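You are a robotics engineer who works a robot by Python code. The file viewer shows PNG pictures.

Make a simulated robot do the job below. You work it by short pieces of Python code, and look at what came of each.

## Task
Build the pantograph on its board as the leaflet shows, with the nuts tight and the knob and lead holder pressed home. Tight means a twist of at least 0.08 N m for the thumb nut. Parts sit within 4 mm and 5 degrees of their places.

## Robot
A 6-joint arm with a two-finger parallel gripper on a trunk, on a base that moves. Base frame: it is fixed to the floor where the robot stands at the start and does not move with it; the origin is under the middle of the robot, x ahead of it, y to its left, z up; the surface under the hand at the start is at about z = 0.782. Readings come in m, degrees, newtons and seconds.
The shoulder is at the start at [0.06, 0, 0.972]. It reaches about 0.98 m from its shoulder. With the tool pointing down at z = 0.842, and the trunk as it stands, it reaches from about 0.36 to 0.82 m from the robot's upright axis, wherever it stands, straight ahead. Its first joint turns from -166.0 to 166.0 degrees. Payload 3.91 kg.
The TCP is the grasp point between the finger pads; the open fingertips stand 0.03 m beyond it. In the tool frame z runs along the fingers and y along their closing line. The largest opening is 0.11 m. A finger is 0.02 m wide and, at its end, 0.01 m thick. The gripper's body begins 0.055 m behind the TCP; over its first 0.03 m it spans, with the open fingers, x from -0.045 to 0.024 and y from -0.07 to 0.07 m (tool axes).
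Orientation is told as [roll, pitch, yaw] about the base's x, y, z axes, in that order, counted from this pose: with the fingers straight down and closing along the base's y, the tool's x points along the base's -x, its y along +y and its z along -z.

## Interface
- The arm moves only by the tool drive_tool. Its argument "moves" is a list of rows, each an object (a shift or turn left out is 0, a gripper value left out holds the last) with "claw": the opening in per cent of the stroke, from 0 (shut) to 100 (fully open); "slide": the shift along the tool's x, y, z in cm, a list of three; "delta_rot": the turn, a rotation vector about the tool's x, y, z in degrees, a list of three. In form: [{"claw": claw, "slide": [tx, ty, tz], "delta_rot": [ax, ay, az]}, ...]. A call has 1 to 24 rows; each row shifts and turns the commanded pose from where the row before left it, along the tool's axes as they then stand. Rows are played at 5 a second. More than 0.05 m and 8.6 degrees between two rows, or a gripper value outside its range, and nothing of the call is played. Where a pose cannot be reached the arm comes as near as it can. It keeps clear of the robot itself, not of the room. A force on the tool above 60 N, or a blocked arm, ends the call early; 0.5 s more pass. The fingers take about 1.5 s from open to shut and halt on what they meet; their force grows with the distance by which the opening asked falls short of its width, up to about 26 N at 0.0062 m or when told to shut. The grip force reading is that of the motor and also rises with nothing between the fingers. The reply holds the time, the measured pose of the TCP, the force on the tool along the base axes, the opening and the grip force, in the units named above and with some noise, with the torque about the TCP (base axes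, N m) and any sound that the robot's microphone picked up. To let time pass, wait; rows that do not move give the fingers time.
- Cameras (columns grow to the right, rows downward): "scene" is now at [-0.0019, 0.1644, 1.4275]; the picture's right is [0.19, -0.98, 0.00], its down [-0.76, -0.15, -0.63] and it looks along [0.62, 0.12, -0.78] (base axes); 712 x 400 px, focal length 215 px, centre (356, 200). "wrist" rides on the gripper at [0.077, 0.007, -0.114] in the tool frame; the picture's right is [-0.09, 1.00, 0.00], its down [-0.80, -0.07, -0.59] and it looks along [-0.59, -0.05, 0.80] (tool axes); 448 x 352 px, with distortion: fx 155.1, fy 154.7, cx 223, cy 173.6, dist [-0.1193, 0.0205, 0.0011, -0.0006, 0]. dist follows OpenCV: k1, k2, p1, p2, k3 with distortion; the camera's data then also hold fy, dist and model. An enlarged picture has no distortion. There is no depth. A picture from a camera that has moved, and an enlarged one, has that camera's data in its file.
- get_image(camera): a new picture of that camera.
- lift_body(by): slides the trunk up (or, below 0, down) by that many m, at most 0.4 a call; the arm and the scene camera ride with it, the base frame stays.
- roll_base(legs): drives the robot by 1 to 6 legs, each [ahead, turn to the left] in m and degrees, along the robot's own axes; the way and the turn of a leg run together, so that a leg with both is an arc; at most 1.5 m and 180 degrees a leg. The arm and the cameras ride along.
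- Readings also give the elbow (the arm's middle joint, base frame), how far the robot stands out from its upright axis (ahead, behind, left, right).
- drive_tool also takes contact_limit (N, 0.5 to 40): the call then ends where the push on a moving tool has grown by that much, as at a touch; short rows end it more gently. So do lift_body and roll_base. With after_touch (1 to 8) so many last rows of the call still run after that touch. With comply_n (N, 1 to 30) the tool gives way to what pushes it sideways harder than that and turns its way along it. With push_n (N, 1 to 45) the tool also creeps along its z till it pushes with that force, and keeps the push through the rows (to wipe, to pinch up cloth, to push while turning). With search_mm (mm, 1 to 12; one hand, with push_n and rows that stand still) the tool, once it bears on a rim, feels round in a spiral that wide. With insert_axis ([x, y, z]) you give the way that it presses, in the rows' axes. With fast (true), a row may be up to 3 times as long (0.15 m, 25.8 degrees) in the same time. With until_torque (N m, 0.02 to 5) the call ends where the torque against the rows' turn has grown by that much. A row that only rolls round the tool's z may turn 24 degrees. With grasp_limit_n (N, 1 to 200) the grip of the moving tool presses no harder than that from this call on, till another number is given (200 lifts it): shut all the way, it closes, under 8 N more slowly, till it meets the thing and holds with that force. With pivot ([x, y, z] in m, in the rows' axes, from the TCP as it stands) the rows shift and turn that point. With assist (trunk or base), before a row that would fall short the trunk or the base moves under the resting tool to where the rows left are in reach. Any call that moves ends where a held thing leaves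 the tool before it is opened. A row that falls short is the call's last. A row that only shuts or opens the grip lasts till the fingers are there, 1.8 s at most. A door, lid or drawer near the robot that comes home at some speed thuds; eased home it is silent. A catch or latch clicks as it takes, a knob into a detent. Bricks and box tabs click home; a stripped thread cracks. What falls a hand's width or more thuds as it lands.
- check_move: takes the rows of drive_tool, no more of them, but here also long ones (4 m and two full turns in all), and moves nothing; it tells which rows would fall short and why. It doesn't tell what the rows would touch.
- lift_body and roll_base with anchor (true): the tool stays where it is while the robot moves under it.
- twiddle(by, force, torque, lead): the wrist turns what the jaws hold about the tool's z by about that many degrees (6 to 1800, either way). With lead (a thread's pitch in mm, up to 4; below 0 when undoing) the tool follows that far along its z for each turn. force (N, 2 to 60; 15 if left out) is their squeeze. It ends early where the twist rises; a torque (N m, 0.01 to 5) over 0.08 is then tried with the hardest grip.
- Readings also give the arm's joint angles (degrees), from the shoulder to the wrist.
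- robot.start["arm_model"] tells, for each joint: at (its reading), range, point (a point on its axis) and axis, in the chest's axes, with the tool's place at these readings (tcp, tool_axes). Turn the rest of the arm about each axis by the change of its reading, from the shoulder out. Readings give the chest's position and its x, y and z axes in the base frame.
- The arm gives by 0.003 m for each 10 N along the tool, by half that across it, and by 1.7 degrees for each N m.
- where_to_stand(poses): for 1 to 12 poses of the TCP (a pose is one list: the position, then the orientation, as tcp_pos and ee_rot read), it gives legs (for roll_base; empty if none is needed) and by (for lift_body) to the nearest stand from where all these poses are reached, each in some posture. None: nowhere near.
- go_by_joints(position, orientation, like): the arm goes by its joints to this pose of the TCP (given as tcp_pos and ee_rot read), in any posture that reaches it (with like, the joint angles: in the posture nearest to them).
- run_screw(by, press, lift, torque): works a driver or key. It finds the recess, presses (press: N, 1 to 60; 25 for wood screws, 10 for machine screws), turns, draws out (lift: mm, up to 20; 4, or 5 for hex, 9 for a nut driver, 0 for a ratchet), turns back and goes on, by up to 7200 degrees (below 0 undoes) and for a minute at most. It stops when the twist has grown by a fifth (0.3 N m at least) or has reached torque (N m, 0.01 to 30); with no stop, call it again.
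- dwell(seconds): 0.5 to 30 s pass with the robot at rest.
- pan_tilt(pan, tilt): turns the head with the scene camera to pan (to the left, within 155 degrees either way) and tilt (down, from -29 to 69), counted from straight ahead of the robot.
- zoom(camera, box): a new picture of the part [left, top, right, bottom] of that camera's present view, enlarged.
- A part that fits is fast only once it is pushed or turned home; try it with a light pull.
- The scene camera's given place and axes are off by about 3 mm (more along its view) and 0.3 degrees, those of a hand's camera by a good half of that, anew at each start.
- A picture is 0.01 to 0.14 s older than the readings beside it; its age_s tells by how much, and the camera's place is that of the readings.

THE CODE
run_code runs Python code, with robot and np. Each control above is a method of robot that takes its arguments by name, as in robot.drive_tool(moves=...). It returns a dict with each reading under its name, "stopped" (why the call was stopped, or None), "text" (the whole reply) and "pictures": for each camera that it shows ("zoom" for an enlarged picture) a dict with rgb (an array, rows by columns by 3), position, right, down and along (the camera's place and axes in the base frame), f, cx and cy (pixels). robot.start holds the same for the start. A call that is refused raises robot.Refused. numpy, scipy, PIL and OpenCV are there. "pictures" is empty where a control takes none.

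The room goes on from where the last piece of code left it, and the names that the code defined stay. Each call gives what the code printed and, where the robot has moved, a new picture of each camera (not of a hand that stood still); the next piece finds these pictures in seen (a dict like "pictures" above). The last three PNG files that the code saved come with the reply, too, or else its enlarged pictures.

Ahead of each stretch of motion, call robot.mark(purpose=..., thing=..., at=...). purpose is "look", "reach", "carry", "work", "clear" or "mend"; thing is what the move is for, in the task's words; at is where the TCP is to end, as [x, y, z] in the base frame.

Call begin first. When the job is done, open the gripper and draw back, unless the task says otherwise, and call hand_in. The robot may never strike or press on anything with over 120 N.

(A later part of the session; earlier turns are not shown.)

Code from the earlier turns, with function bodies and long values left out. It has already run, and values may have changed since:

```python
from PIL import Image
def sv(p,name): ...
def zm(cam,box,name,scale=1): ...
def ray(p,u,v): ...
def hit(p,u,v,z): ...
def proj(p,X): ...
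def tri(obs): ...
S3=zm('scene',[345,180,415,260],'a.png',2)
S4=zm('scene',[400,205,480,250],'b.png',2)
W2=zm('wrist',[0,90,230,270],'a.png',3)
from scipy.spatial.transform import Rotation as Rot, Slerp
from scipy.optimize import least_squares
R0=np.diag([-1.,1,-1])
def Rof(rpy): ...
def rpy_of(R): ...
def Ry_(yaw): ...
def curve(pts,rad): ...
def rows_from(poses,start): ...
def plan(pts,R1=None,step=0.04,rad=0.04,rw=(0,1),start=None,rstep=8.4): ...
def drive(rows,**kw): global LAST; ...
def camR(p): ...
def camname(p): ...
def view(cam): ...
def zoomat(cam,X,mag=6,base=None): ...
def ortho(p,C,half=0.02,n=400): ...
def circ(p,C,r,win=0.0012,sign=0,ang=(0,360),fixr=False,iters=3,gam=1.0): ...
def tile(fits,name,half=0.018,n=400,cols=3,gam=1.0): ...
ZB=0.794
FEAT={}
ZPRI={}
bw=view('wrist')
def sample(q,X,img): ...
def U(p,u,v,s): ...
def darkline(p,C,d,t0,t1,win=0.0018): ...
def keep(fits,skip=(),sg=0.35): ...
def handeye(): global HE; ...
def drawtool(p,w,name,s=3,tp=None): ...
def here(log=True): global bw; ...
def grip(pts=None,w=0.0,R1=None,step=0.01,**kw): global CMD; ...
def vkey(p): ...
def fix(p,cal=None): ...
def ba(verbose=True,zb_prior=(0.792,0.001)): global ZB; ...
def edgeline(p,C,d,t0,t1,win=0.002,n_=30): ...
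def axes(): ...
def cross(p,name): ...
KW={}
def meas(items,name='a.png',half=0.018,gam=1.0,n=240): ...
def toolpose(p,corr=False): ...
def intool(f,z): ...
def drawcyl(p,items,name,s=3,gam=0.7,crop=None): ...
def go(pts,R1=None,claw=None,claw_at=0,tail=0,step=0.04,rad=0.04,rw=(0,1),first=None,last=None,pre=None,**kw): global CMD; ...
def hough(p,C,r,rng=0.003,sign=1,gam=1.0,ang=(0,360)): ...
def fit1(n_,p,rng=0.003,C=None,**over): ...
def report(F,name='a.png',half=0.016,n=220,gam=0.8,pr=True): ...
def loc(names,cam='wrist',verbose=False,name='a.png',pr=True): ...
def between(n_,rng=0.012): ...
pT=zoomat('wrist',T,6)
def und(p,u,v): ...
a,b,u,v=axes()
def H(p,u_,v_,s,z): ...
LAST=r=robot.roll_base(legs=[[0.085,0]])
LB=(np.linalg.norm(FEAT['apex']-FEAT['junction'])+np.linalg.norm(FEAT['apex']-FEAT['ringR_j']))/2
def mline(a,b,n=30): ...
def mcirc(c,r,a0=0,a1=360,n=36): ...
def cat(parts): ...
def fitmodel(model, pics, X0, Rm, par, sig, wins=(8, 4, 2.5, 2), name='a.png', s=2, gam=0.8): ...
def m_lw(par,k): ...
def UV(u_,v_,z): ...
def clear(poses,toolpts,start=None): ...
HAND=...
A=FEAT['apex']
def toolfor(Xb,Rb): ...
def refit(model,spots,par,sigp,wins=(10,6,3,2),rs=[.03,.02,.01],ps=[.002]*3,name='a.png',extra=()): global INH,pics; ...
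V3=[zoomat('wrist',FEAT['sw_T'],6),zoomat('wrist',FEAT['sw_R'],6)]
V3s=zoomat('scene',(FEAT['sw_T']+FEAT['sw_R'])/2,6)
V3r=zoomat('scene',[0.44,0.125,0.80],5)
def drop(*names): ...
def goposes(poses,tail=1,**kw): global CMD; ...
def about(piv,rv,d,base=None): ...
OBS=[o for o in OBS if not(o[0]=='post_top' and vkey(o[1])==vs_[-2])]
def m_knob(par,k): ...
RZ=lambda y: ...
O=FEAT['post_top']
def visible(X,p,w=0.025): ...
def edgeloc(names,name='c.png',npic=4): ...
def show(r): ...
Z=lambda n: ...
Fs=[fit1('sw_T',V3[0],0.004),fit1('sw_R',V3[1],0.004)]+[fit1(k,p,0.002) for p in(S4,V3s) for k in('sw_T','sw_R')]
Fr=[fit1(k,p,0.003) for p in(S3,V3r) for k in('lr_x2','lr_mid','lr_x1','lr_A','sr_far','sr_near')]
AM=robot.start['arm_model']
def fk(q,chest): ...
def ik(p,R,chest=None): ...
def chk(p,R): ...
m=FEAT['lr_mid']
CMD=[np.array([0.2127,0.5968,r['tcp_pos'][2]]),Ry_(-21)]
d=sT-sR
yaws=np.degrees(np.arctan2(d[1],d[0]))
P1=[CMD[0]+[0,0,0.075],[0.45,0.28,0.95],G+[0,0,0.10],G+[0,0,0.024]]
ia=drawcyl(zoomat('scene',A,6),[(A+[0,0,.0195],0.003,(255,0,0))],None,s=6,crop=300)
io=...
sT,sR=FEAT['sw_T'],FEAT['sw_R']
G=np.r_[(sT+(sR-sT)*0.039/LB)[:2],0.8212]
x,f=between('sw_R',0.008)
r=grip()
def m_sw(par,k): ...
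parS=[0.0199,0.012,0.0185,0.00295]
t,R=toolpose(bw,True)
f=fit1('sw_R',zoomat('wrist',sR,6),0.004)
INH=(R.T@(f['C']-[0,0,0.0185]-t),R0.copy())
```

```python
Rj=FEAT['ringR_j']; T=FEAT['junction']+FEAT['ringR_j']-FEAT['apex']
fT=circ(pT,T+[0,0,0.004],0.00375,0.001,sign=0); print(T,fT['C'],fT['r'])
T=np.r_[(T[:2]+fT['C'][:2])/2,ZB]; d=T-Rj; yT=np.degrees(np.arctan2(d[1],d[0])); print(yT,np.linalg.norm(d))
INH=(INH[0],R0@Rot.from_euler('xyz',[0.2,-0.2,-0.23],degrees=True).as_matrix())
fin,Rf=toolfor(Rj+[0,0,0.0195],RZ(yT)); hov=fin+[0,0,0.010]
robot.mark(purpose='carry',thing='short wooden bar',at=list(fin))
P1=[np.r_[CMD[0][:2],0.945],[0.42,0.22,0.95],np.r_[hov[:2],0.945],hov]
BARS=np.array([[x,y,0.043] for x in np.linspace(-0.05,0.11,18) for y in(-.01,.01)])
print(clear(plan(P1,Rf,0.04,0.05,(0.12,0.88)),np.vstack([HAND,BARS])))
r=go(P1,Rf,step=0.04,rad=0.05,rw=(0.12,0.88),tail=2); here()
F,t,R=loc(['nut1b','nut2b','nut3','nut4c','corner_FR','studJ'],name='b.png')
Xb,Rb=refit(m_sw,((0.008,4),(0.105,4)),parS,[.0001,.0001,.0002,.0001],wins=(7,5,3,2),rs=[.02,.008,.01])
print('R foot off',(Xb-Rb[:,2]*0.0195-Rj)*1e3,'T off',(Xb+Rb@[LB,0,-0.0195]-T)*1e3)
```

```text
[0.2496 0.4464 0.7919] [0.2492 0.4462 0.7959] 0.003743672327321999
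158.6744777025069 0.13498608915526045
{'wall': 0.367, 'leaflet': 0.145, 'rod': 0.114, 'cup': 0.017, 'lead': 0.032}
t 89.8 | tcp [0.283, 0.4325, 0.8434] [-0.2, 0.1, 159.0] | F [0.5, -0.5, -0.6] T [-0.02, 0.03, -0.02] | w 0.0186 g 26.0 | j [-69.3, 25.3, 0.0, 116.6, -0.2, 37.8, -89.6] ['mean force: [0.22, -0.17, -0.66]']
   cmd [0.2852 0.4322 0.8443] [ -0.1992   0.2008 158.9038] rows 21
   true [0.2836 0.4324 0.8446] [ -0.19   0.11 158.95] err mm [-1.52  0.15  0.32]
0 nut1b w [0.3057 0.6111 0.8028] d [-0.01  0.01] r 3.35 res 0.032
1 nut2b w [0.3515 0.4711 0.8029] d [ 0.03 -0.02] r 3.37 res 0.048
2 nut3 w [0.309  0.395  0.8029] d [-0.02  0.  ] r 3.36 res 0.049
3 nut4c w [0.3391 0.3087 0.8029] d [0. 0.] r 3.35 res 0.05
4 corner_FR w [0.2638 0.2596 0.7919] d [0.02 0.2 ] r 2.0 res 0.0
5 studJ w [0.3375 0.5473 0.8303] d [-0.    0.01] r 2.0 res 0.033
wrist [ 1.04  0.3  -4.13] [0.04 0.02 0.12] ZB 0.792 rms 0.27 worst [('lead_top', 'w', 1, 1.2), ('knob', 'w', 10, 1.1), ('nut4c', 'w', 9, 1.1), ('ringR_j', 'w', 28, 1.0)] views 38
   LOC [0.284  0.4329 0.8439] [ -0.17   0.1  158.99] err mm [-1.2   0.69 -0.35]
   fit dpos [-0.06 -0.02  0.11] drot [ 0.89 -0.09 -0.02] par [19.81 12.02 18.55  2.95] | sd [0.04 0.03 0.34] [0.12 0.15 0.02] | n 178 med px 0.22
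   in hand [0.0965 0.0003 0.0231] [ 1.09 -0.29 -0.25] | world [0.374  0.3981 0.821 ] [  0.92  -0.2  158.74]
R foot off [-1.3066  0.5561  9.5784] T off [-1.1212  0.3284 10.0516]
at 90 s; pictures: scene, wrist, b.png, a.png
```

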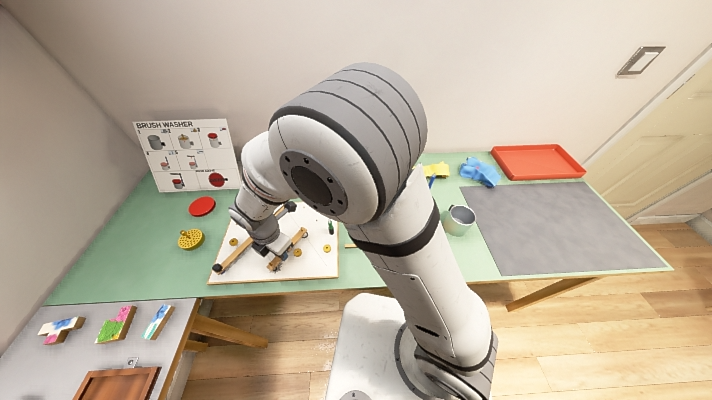

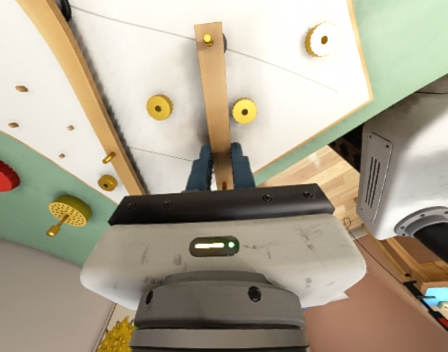

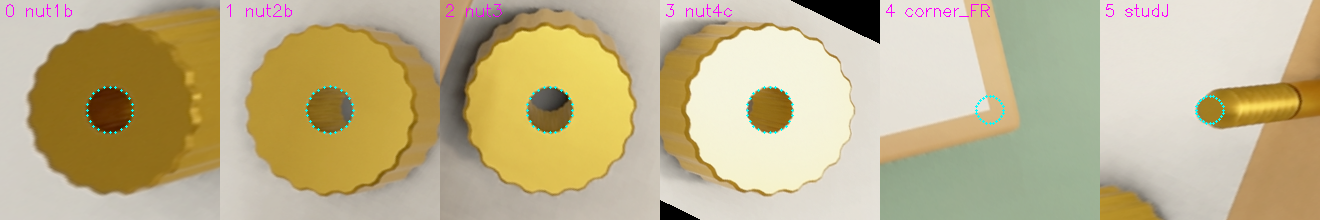

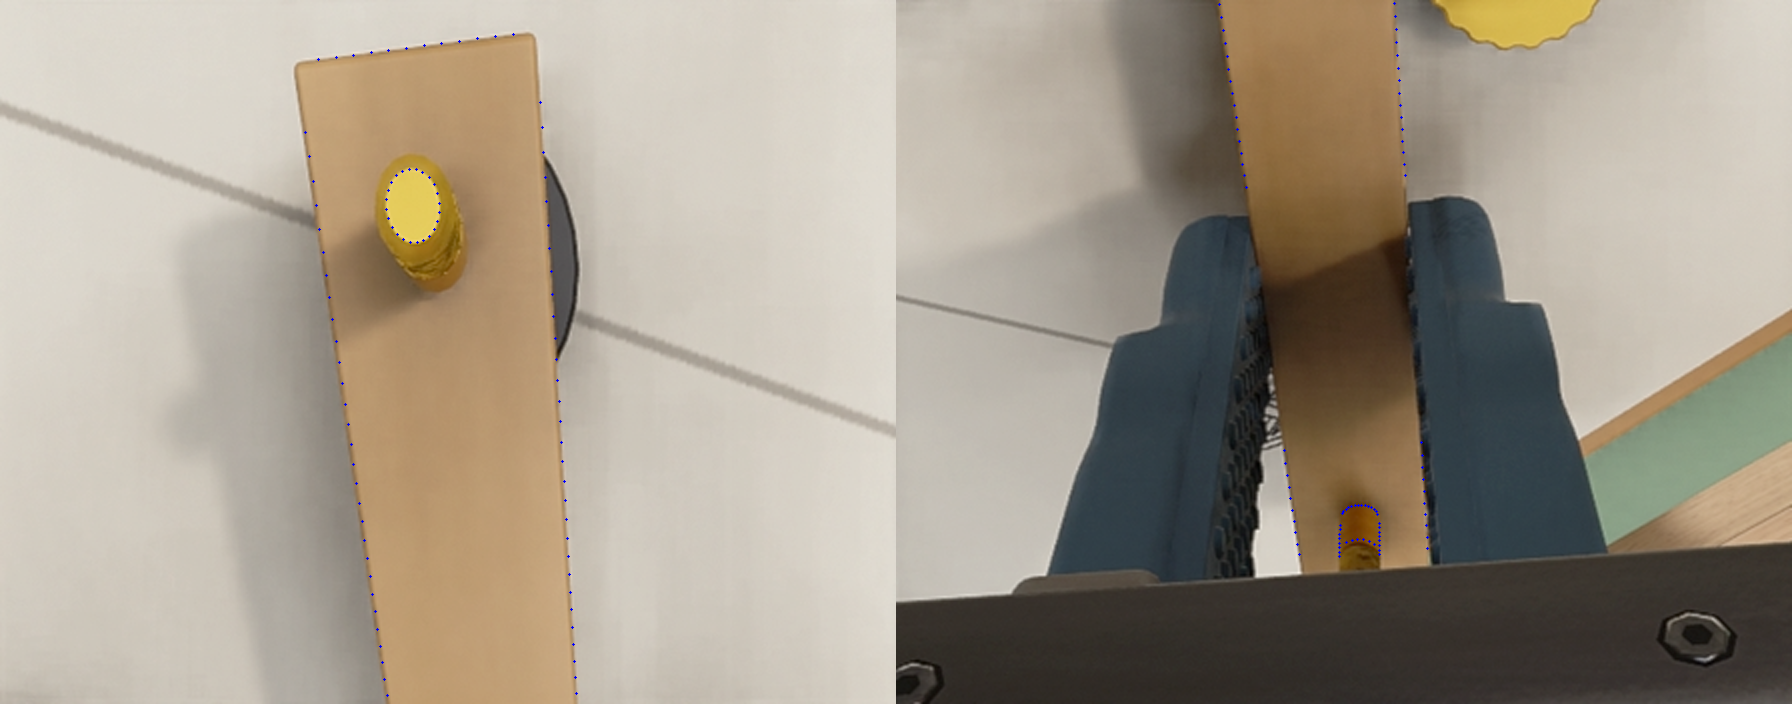

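```python
tgt=CMD[0]+[0.0004,-0.00015,0]
r=go([tgt-[0,0,0.0115]],pre=[tgt-[0,0,0.001]],step=0.0022,tail=1,contact_limit=3.5); here()
F,t,R=loc(['nut1b','nut2b','nut3','nut4c','corner_FR','studJ'],name='b.png',pr=False)
Xb,Rb=refit(m_sw,((0.008,4),(0.105,4)),parS,[.0001,.0001,.0002,.0001],wins=(7,5,3,2),rs=[.02,.02,.01])
print('R foot off',(Xb-Rb[:,2]*0.0195-Rj)*1e3,'T off',(Xb+Rb@[LB,0,-0.0195]-T)*1e3)
drawcyl(zoomat('scene',T,6),[(T+[0,0,.0195],0.003,(255,0,0))],'c.png',s=6,crop=300);
```

```text
t 92.1 | tcp [0.2847, 0.432, 0.8343] [-0.1, 0.0, 158.9] | F [-0.2, 0.1, 0.9] T [0.0, 0.07, -0.02] | w 0.0186 g 25.9 | j [-69.0, 26.4, 0.0, 116.9, -0.1, 36.5, -89.8] ["stopped in row 9: the force on the tool changed by as much as was asked; the commanded pose now lies on the row's line, as far along as the tool got"]
   cmd [0.2856 0.4321 0.8343] [ -0.1992   0.2008 158.9038] rows 9
   true [0.2849 0.4332 0.8342] [ -0.06   0.05 158.88] err mm [-0.7   1.08 -0.14]
wrist [ 1.13  0.19 -4.23] [0.03 0.01 0.12] ZB 0.792 rms 0.27 worst [('lead_top', 'w', 1, 1.2), ('nut4c', 'w', 9, 1.1), ('knob', 'w', 10, 1.1), ('ringR_j', 'w', 28, 1.0)] views 39
   LOC [0.2854 0.4324 0.8342] [ -0.12   0.04 158.91] err mm [-0.13  0.32 -0.1 ]
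   fit dpos [-0.12  0.08 -0.01] drot [ 0.04 -0.08  0.02] par [19.79 12.05 18.53  2.92] | sd [0.04 0.03 0.35] [0.12 0.16 0.02] | n 176 med px 0.22
   in hand [0.0967 0.0004 0.0231] [ 1.13 -0.38 -0.24] | world [0.3755 0.3973 0.8112] [  1.01  -0.34 158.67]
R foot off [ 0.1195 -0.2233 -0.2505] T off [ 0.3601 -0.3137  0.5601]
at 92 s; pictures: scene, wrist, b.png, a.png, c.png
```

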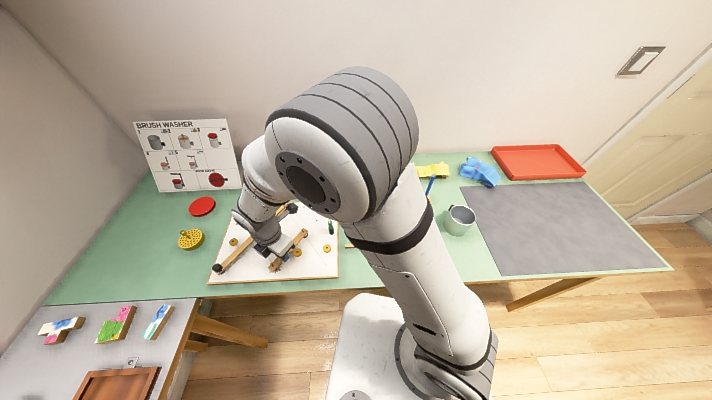

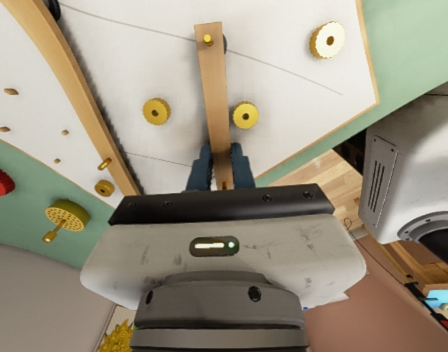

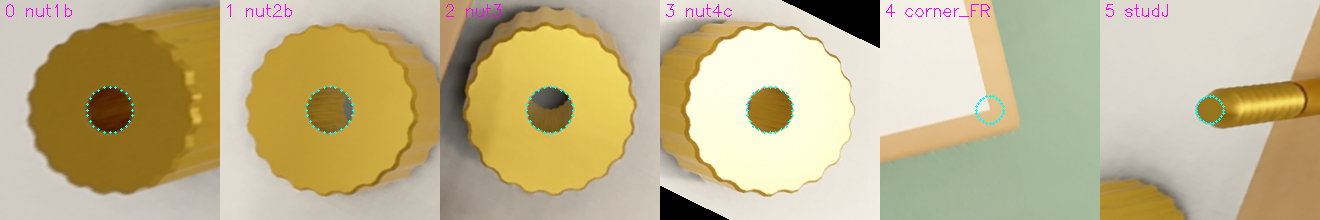

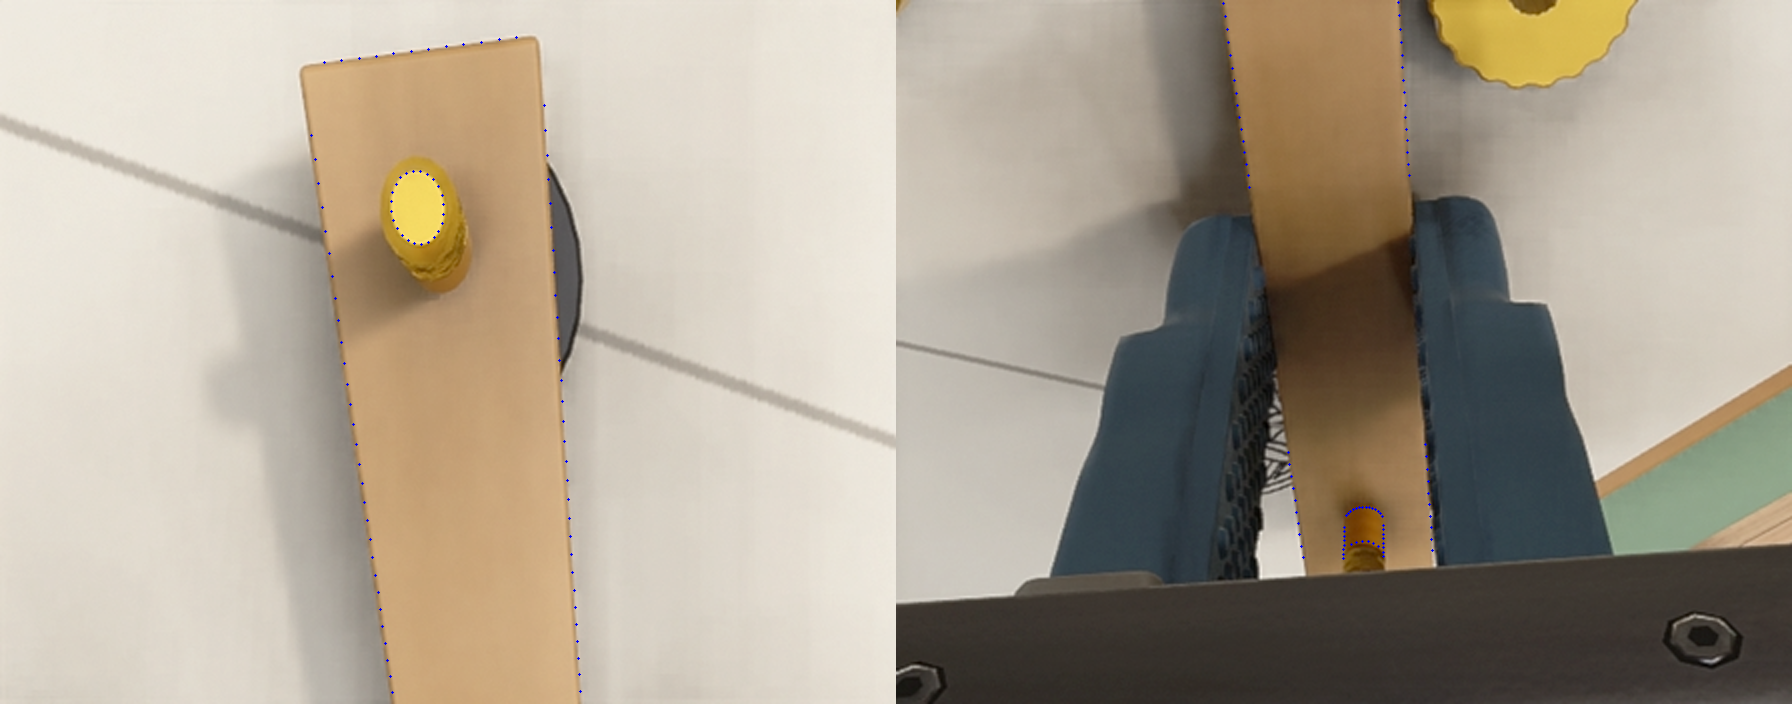

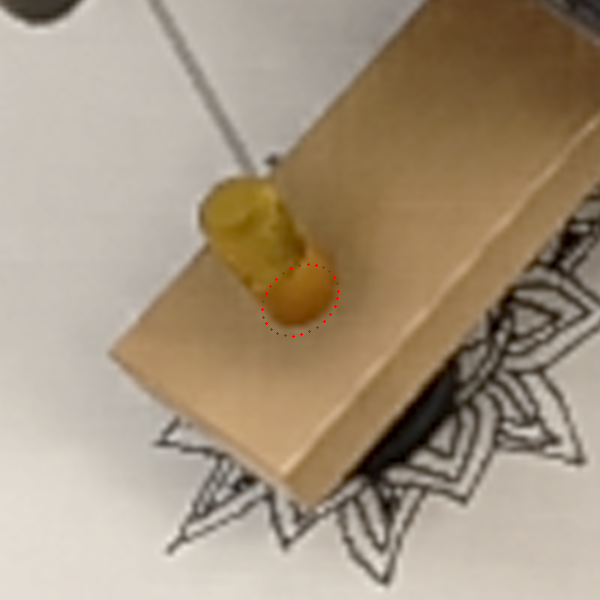

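```python
robot.mark(purpose='clear',thing='short wooden bar',at=list(CMD[0]))
r=grip(w=0.033)
m=FEAT['lr_mid']; d=FEAT['lr_A']-FEAT['lr_x2']; d[2]=0; d/=np.linalg.norm(d); yl=np.degrees(np.arctan2(d[1],d[0]))%360; G=np.r_[(m+d*0.025)[:2],0.8225]; RG=Rof([1.8,0,yl-0.4]); print(yl,G,ik(G,RG),ik(G+[0,0,.024],RG))
robot.mark(purpose='reach',thing='long red bar',at=list(G))
P1=[np.r_[CMD[0][:2],0.925],np.r_[G[:2],0.925],G+[0,0,0.024]]
po=plan(P1,RG,0.04,0.045,(0.12,1)); print(clear(po,HAND),[ik(*q)[6] for q in po[-5:]])
r=go(P1,RG,step=0.04,rad=0.045,rw=(0.12,1),tail=2); here()
KW['lr_bush']=dict(r=0.0033,sign=1); FEAT['lr_bush']=m-d*0.135+[0,0,0.003]
F,t,R=loc(['lr_x1','lr_mid','lr_x2','sr_far','sr_near','corner_FR','corner_BR','orangeb','nut4c'],verbose=['lr_x1','lr_mid','lr_x2','sr_far'])
for k,X in(('studR',Rj),('studT',T)): FEAT[k]=X+[0,0,0.038]; KW[k]=dict(r=0.002,sign=0)
for k in('studR','studT','studA','studJ'): ZPRI[k]=(0.0381,0.0004)
F=loc(['nut1b','nut2b','nut3','nut4c','corner_FR','corner_BL','corner_paper_FL','studA','studJ','studR','studT'],'scene',name='b.png',pr=False,verbose=['studA','studJ','studR','studT'])
```

```text
t 92.9 | tcp [0.2847, 0.4321, 0.834] [-0.1, 0.0, 158.9] | F [0.3, 0.1, 0.4] T [-0.01, -0.01, 0.02] | w 0.0329 g 0.2 | j [-69.0, 26.4, 0.0, 116.9, -0.1, 36.5, -89.8] ['mean force: [-0.08, -0.43, 0.14]']
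193.68158003977098 [0.4201 0.1023 0.8225] [ -19.7   14.3    0.   141.8   -4.4   24.1 -169.6] [ -19.7   10.5   -0.   141.    -3.7   28.7 -170.3]
{'wall': 0.352, 'leaflet': 0.158, 'rod': 0.114, 'cup': 0.129, 'lead': 0.037} [np.float64(-154.6), np.float64(-163.6), np.float64(-168.4), np.float64(-169.8), np.float64(-170.3)]
t 96.4 | tcp [0.422, 0.1, 0.8494] [1.6, -0.4, -166.6] | F [0.9, 0.2, 0.0] T [0.0, 0.06, 0.02] | w 0.0329 g 0.0 | j [-19.4, 10.2, 0.0, 140.8, -3.2, 29.6, -171.3] ['mean force: [0.24, 0.26, -0.7]']
   cmd [0.4201 0.1023 0.8465] [   1.8       0.     -166.7184] rows 17
   true [0.4222 0.1006 0.8482] [   1.68   -0.41 -166.64] err mm [ 2.13 -1.72  1.73]
corner_BR out of view
corner_FR no fit
0 lr_x1 w [0.4007 0.0976 0.8   ] d [0. 0.] r 3.51 res 0.017
1 lr_mid w [0.4444 0.1083 0.8   ] d [0. 0.] r 3.53 res 0.017
2 lr_x2 w [0.4881 0.1188 0.8002] d [ 0. -0.] r 3.57 res 0.016
3 sr_far w [0.4986 0.1707 0.7999] d [ 0. -0.] r 3.73 res 0.036
4 sr_near w [0.3656 0.1396 0.7999] d [-2.02  0.82] r 3.54 res 0.205
5 orangeb w [1.1176 0.8548 0.6632] d [2. 2.] r 4.5 res nan
6 nut4c w [0.3391 0.3088 0.8028] d [0.01 0.  ] r 3.34 res 0.034
wrist [ 1.13  0.28 -4.17] [0.03 0.02 0.11] ZB 0.7919 rms 0.3 worst [('orangeb', 's', 36, 1.7), ('orangeb', 's', 21, 1.7), ('lead_top', 'w', 1, 1.2), ('nut4c', 'w', 9, 1.1)] views 40
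  lr_mid [0.4444 0.1083 0.8   ] h 8.08
  lr_x1 [0.4007 0.0976 0.8   ] h 8.09
  lr_x2 [0.4881 0.1188 0.8002] h 8.23
  sr_far [0.4986 0.1707 0.7999] h 7.94
   LOC [0.4212 0.1004 0.8486] [   1.67   -0.43 -166.59] err mm [ 1.09 -1.96  2.13]
wrist [ 1.12  0.28 -4.17] [0.03 0.02 0.11] ZB 0.7919 rms 0.73 worst [('studA', 's', 36, 10.8), ('studA', 's', 40, 10.7), ('lead_top', 'w', 1, 1.2), ('knob', 'w', 10, 1.1)] views 41
  studA [0.4614 0.4963 0.83  ] h 38.1
  studJ [0.3375 0.5474 0.8302] h 38.26
  studR [0.3757 0.3976 0.83  ] h 38.1
  studT [0.2502 0.4465 0.83  ] h 38.1
at 96 s; pictures: scene, wrist, a.png, b.png
```

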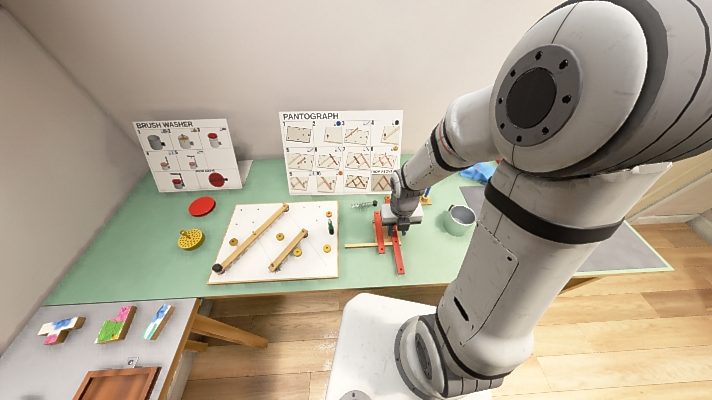

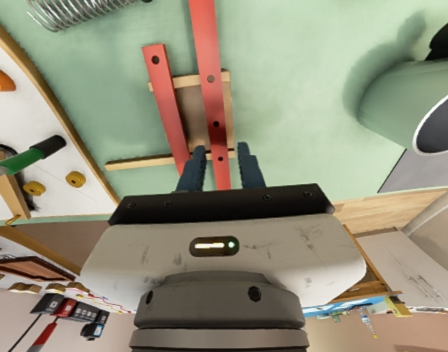

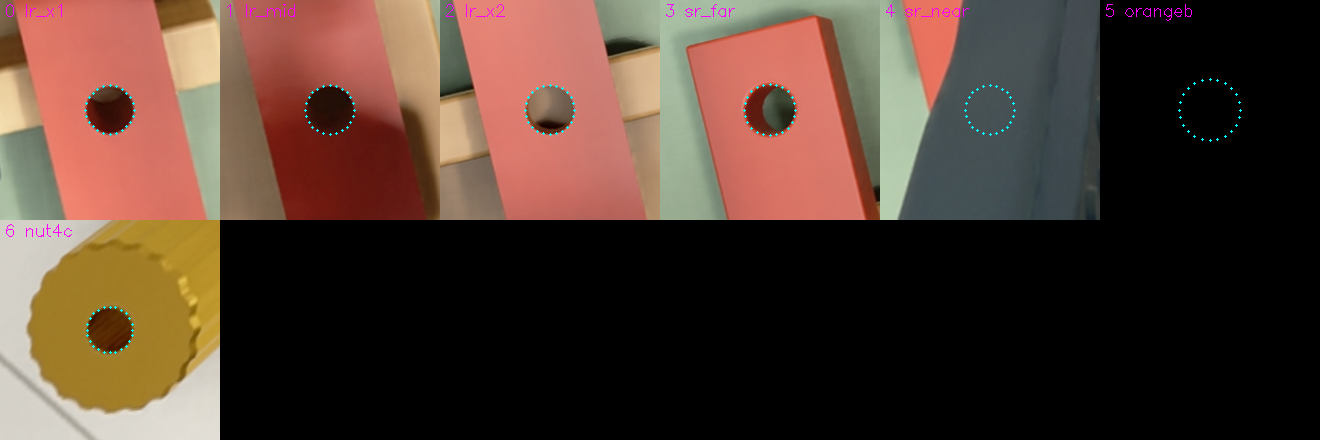

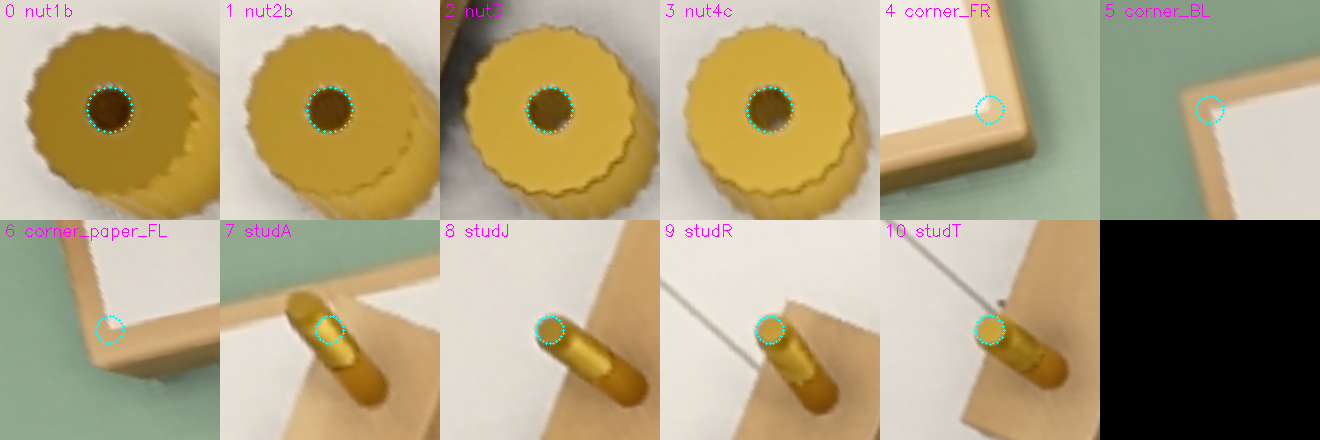

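```python
ks=vkey(view('scene')); OBS=[o for o in OBS if not(o[0]=='studA' and vkey(o[1])==ks)]
FEAT['orangeb']=np.array([0.4681,0.3376,0.8028]); ZPRI['orangeb']=(0.011,0.0005); FEAT['studA']=np.array([0.4634,0.4985,0.83]); ba(verbose=['studA','studR','orangeb','lr_A'])
print('stud distance',np.linalg.norm(FEAT['studA']-FEAT['studR']),np.linalg.norm(FEAT['studJ']-FEAT['studT']),[np.linalg.norm(FEAT[k]-FEAT['lr_mid']).round(5) for k in('lr_A','lr_x1','lr_x2')])
r=go([G+[0,0,0.016],G],step=0.007,rad=0.004,tail=1); here()
x,f=between('lr_mid',0.008); assert abs(x[1])<0.003 and f['res']<1e-4
r=grip(); here()
LB=0.135
def m_lr(par,k):
    W,rh=par
    return cat([mcirc([s,0,0],rh) for s in(-LB/3,0,LB/3)]+[mline([a,s*W/2,0],[b,s*W/2,0],n) for s in(-1,1) for a,b,n in[(-0.088,0.008,60),(0.05,0.068,10)]])
parR=[0.0199,0.0036]
t,R=toolpose(bw,True); f=fit1('lr_mid',zoomat('wrist',m,6),0.004); INH=(R.T@(f['C']-t),R.T@RZ(yl-0.4))
Xb,Rb=refit(m_lr,((-0.06,4),(0.02,4)),parR,[.0002,.0001],wins=(8,5,3,2),rs=[.02,.008,.01])
```

```text
wrist [ 1.12  0.28 -4.17] [0.03 0.02 0.11] ZB 0.7919 rms 0.27 worst [('lead_top', 'w', 1, 1.2), ('knob', 'w', 10, 1.1), ('nut4c', 'w', 9, 1.1), ('ringR_j', 'w', 28, 1.0)] views 41
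  lr_A [0.3134 0.0762 0.7999] h 8.0
  orangeb [0.468  0.3376 0.8029] h 11.0
  studA [0.4632 0.4985 0.83  ] h 38.1
  studR [0.3757 0.3976 0.83  ] h 38.1
stud distance 0.13355650528294538 0.13345215516590242 [np.float64(0.13482), np.float64(0.04494), np.float64(0.04494)]
t 97.7 | tcp [0.4197, 0.1034, 0.8217] [1.6, -0.4, -166.6] | F [-0.3, -0.3, 0.4] T [0.01, -0.02, -0.02] | w 0.0329 g 0.0 | j [-19.8, 14.3, 0.0, 141.8, -3.8, 24.5, -170.1] []
   cmd [0.4201 0.1023 0.8225] [   1.8       0.     -166.7184] rows 6
   true [0.4193 0.1023 0.8217] [   1.63   -0.45 -166.54] err mm [-0.84 -0.07 -0.82]
    lr_mid in tool mm [25.34 -0.4  21.47] res 0.018
t 98.5 | tcp [0.4195, 0.1026, 0.8214] [1.6, -0.4, -166.6] | F [0.0, -0.3, 1.4] T [-0.04, 0.04, 0.03] | w 0.019 g 26.0 | j [-19.9, 14.2, 0.0, 141.8, -3.8, 24.6, -170.1] ['mean force: [0.07, 0.05, 0.85]']
   true [0.4193 0.1021 0.8232] [   1.57   -0.4  -166.61] err mm [-0.78 -0.26  0.71]
   fit dpos [-0.04 -0.03  0.24] drot [-0.4   0.17  0.37] par [19.99  3.53] | sd [0.04 0.02 0.16] [0.93 0.16 0.02] | n 229 med px 0.1
   in hand [ 0.0251 -0.0001  0.0228] [-1.98  0.57  0.25] | world [0.4438 0.1074 0.8002] [  -0.4     0.17 -166.35]
at 99 s; pictures: scene, wrist, a.png
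```

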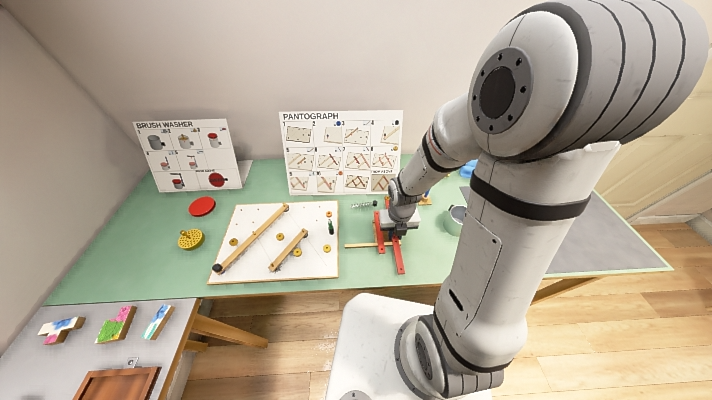

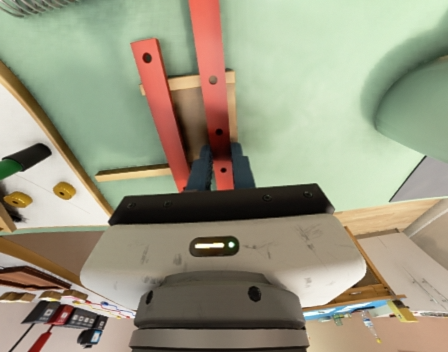

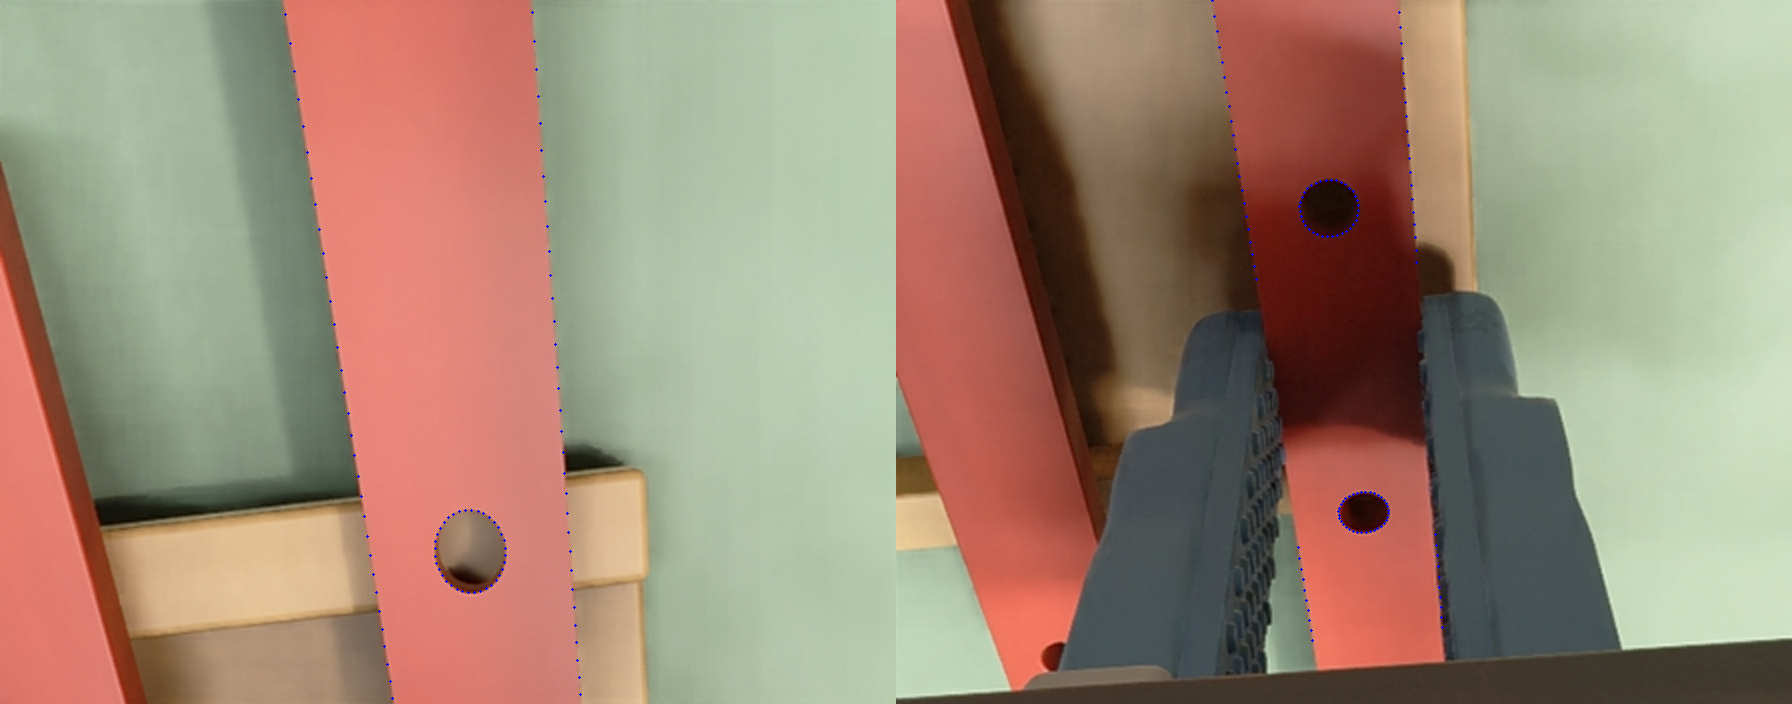

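```python
LB=0.1348
sA,sR=FEAT['studA'],FEAT['studR']; d=sA-sR; d[2]=0; d/=np.linalg.norm(d); yR=np.degrees(np.arctan2(d[1],d[0])); Xm=(sA+sR)/2-d*LB/2
INH=(INH[0],R0@Rot.from_euler('xyz',[-1.4,0.5,0.25],degrees=True).as_matrix())
hov,Rf=toolfor(Xm+[0,0,0.0075+0.008],RZ(yR)); print(yR,hov,ik(hov,Rf))
robot.mark(purpose='carry',thing='long red bar',at=list(hov-[0,0,0.0265]))
P1=[np.r_[CMD[0][:2],0.95],[0.41,0.27,0.955],np.r_[hov[:2],0.945],hov]
BARR=np.array([[x,y,0.03] for x in np.linspace(-0.122,0.172,30) for y in(-.01,.01)])
po=plan(P1,Rf,0.04,0.05,(0.04,0.9)); print(len(po),clear(po,np.vstack([HAND,BARR])))
r=go(P1,Rf,step=0.04,rad=0.05,rw=(0.04,0.9),tail=min(2,24-len(po))); here()
F,t,R=loc(['nut2b','nut3','nut4c','corner_FR','studJ','studT','orangeb','corner_paper_FL'],name='b.png',verbose=['studA','studR','studT','studJ'])
Xb,Rb=refit(m_lr,((-0.06,4),(0.02,4)),parR,[.0002,.0001],wins=(8,5,3,2),rs=[.01,.008,.01])
print('R off',(Xb-Rb[:,2]*0.0075-FEAT['studR'])*1e3,'A off',(Xb+Rb@[LB,0,-0.0075]-FEAT['studA'])*1e3)
```

```text
49.072184741961074 [0.392  0.4156 0.8685] [-56.   26.3   0.  109.8   1.9  43.2   5.7]
22 {'wall': 0.28, 'leaflet': 0.029, 'rod': 0.04, 'cup': 0.123, 'lead': 0.046}
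t 103.4 | tcp [0.3929, 0.4159, 0.8716] [1.3, -0.4, 48.9] | F [-0.5, -0.3, -1.2] T [0.0, -0.01, 0.0] | w 0.019 g 26.3 | j [-56.1, 26.3, 0.0, 109.4, 2.0, 43.8, 5.8] ['mean force: [-0.27, 0.27, -0.63]']
   cmd [0.392  0.4156 0.8685] [ 1.4022 -0.4937 48.81  ] rows 24
   true [0.3929 0.4164 0.8702] [ 1.3  -0.41 48.9 ] err mm [0.8  0.81 1.7 ]
corner_FR out of view
corner_paper_FL no fit
0 nut2b w [0.3515 0.4712 0.8028] d [ 0.   -0.01] r 3.36 res 0.036
1 nut3 w [0.309  0.3951 0.8028] d [0.02 0.02] r 3.35 res 0.05
2 nut4c w [0.3391 0.3088 0.8028] d [-0.01  0.01] r 3.35 res 0.05
3 studJ w [0.3374 0.5474 0.8302] d [-0.04 -0.02] r 1.96 res 0.034
4 studT w [0.25   0.4463 0.8303] d [-0.   -0.01] r 2.01 res 0.017
5 orangeb w [0.4676 0.3373 0.8036] d [ 0.02 -0.03] r 4.54 res 0.016
wrist [ 1.12  0.29 -4.15] [0.03 0.02 0.11] ZB 0.7919 rms 0.27 worst [('lead_top', 'w', 1, 1.2), ('knob', 'w', 10, 1.1), ('nut4c', 'w', 9, 1.1), ('ringR_j', 'w', 28, 1.1)] views 42
  studA [0.4632 0.4985 0.83  ] h 38.1
  studJ [0.3375 0.5474 0.8302] h 38.25
  studR [0.3757 0.3976 0.83  ] h 38.1
  studT [0.2501 0.4463 0.8303] h 38.34
   LOC [0.3927 0.4165 0.8704] [ 1.34 -0.39 48.88] err mm [0.64 0.87 1.87]
   fit dpos [-0.43  0.1   1.48] drot [-0.12  0.55 -0.05] par [19.7  3.3] | sd [0.05 0.02 0.21] [0.56 0.18 0.02] | n 218 med px 0.14
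   in hand [0.0256 0.     0.0213] [-1.52  1.05  0.18] | world [0.3756 0.3977 0.8489] [-0.19  0.66 49.09]
R off [-0.1419 -0.0012 11.3927] A off [0.6296 0.9649 9.8374]
at 103 s; pictures: scene, wrist, b.png, a.png
```

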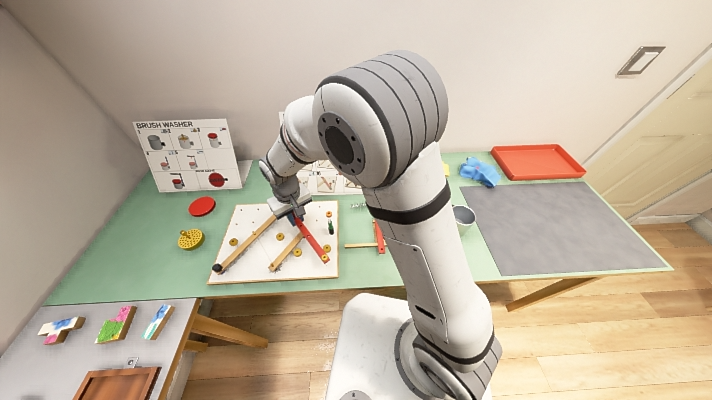

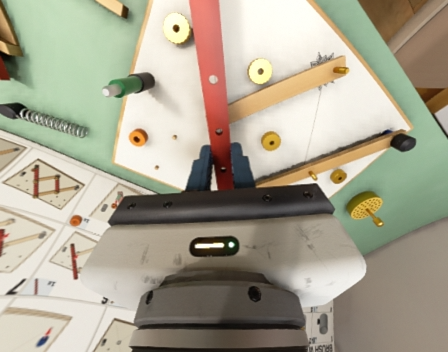

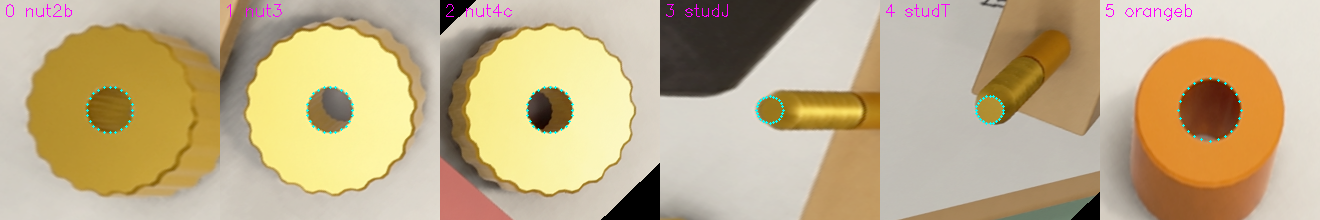

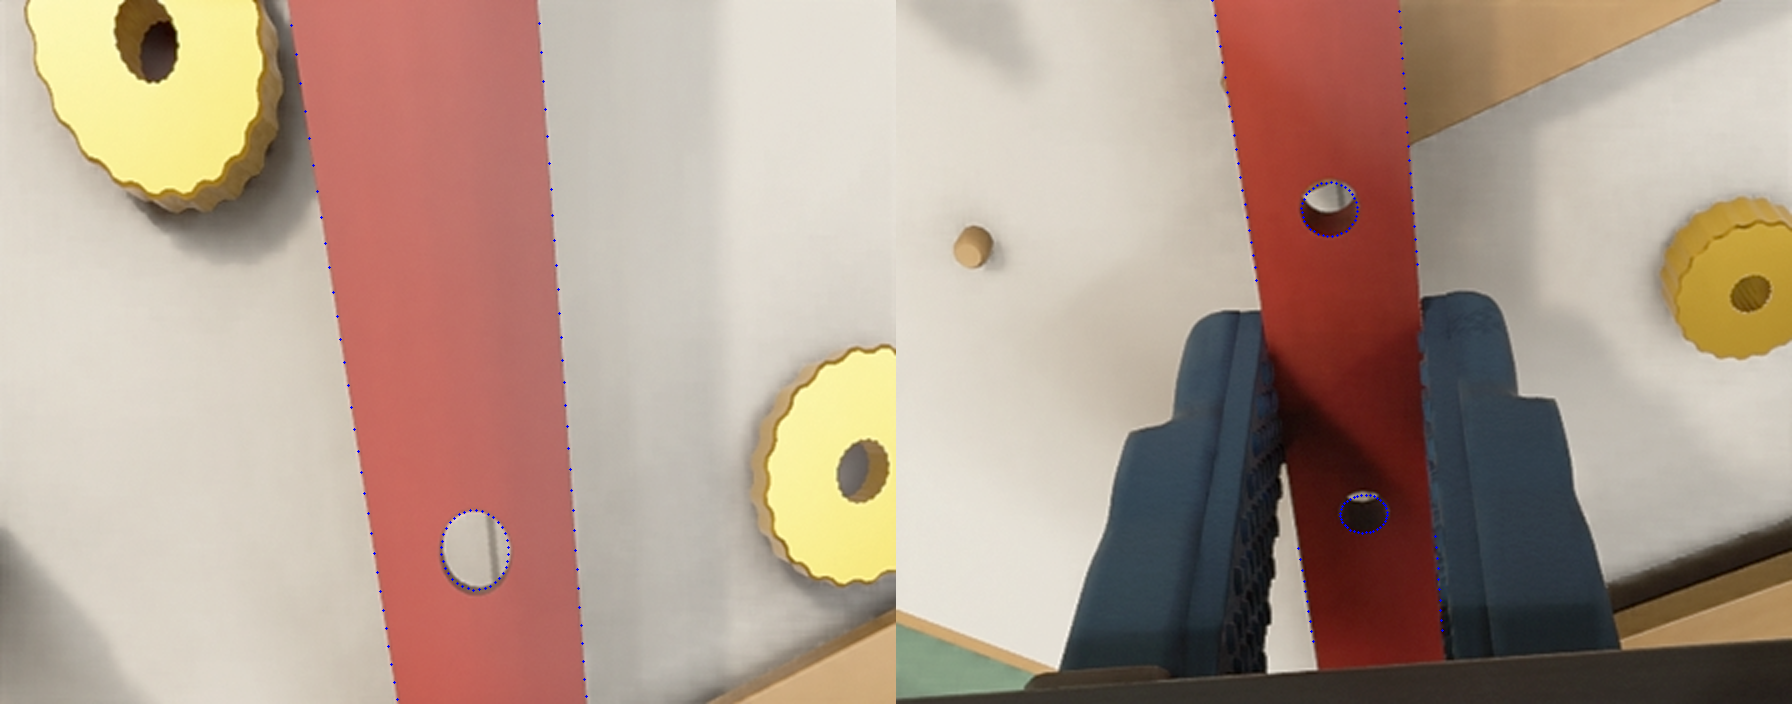

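```python
INH=(np.array([0.0251,-0.00005,0.0228]),R0@Rot.from_euler('xyz',[-1.5,0.57,0.22],degrees=True).as_matrix())
def offs(t,R,pairs):
    Xb=t+R@INH[0]; Rb=R@INH[1]; o=[(Xb+Rb@[s,0,-0.0075]-FEAT[k]) for k,s in pairs]; print('   hole - stud mm',[(k,(x*1e3).round(2)) for (k,s),x in zip(pairs,o)]); return o
offs(t,R,[('studR',0),('studA',LB)])
r=go([CMD[0]+[-0.0001,-0.0002,-0.0055]],step=0.0015,tail=2); here()
F,t,R=loc(['nut2b','nut3','nut4c','studJ','studT','orangeb','corner_BR'],name='b.png',pr=False)
o=offs(t,R,[('studR',0),('studA',LB)])
sv(zoomat('wrist',FEAT['studR'],10),'a.png')
```

```text
hole - stud mm [('studR', array([0.22, 0.39, 9.92])), ('studA', array([0.95, 1.4 , 9.49]))]
t 104.9 | tcp [0.3928, 0.4172, 0.8635] [1.3, -0.4, 48.9] | F [-0.3, 0.4, -0.6] T [0.03, 0.0, 0.02] | w 0.019 g 25.8 | j [-56.2, 27.0, 0.0, 109.6, 2.0, 42.8, 5.9] ['mean force: [0.54, -0.19, -0.12]']
   cmd [0.3919 0.4154 0.863 ] [ 1.4022 -0.4937 48.81  ] rows 7
   true [0.3917 0.4177 0.8645] [ 1.42 -0.38 48.91] err mm [-0.22  2.34  1.46]
wrist [ 1.09  0.25 -4.14] [0.03 0.02 0.11] ZB 0.792 rms 0.27 worst [('lead_top', 'w', 1, 1.2), ('nut4c', 'w', 9, 1.1), ('knob', 'w', 10, 1.1), ('ringR_j', 'w', 28, 1.1)] views 43
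   LOC [0.392  0.4172 0.8634] [ 1.42 -0.39 48.89] err mm [0.08 1.79 0.35]
   hole - stud mm [('studR', array([-0.43,  1.13,  2.87])), ('studA', array([0.29, 2.17, 2.45]))]
at 105 s; pictures: scene, wrist, b.png, a.png
```

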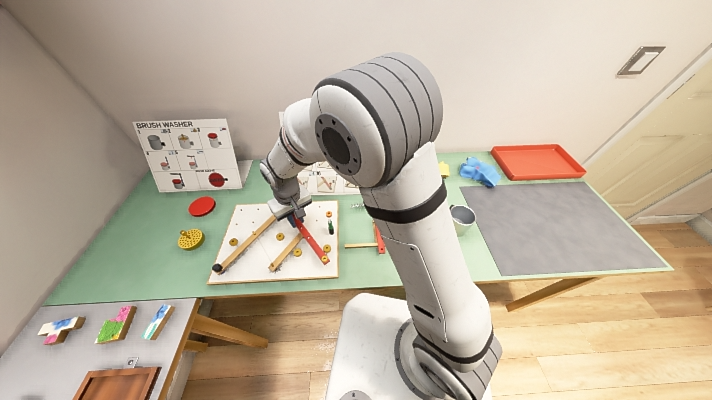

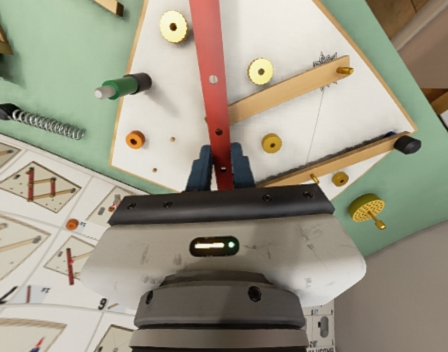

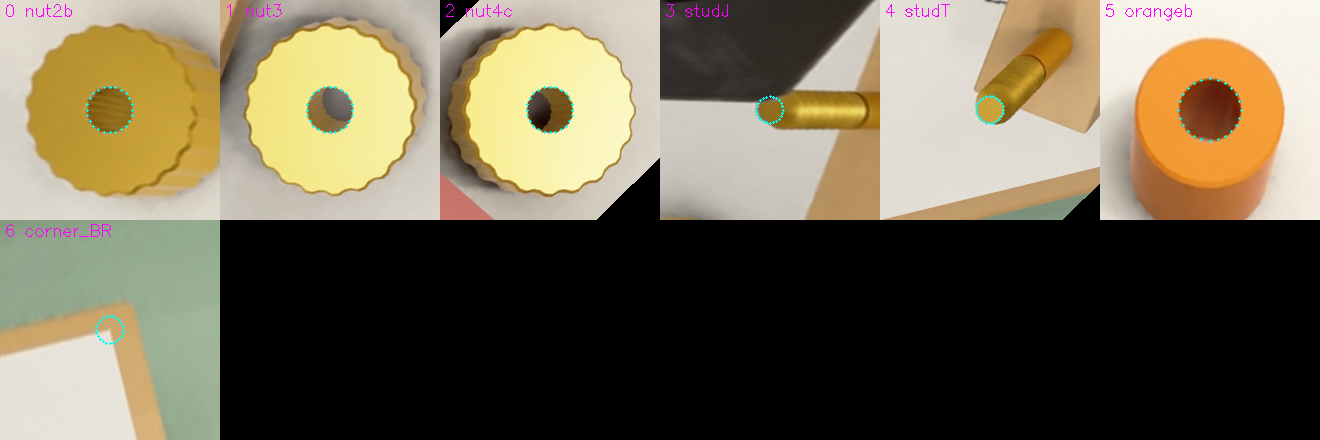

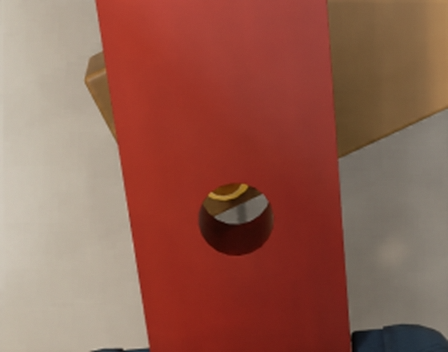

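```python
tgt=CMD[0]+[0.0001,-0.0009,0]
r=go([np.r_[tgt[:2],0.8405]],pre=[tgt-[0,0,0.0003],tgt-[0,0,0.0006]],step=0.003,tail=1,contact_limit=3.5); here()
F,t,R=loc(['nut2b','nut3','nut4c','orangeb','corner_BR'],name='b.png',pr=False)
o=offs(t,R,[('studR',0),('studA',LB)])
sv(zoomat('wrist',FEAT['studR'],6),'a.png')
```

```text
t 107.2 | tcp [0.3926, 0.4155, 0.8495] [1.5, -0.3, 48.9] | F [-1.0, -0.3, 0.8] T [-0.01, -0.01, -0.03] | w 0.019 g 25.9 | j [-56.1, 28.0, 0.0, 110.3, 2.1, 41.2, 5.6] ["stopped in row 9: the force on the tool changed by as much as was asked; the commanded pose now lies on the row's line, as far along as the tool got"]
   cmd [0.392  0.4145 0.8495] [ 1.4022 -0.4937 48.81  ] rows 13
   true [0.3927 0.4146 0.8509] [ 1.45 -0.31 48.85] err mm [0.61 0.12 1.41]
wrist [ 1.14  0.26 -4.13] [0.03 0.02 0.11] ZB 0.7919 rms 0.27 worst [('lead_top', 'w', 1, 1.2), ('nut4c', 'w', 9, 1.2), ('knob', 'w', 10, 1.1), ('ringR_j', 'w', 28, 1.1)] views 44
   LOC [0.3921 0.4153 0.8512] [ 1.43 -0.33 48.88] err mm [0.08 0.76 1.7 ]
   hole - stud mm [('studR', array([-0.41, -0.81, -9.27])), ('studA', array([ 0.33,  0.2 , -9.82]))]
at 107 s; pictures: scene, wrist, b.png, a.png
```

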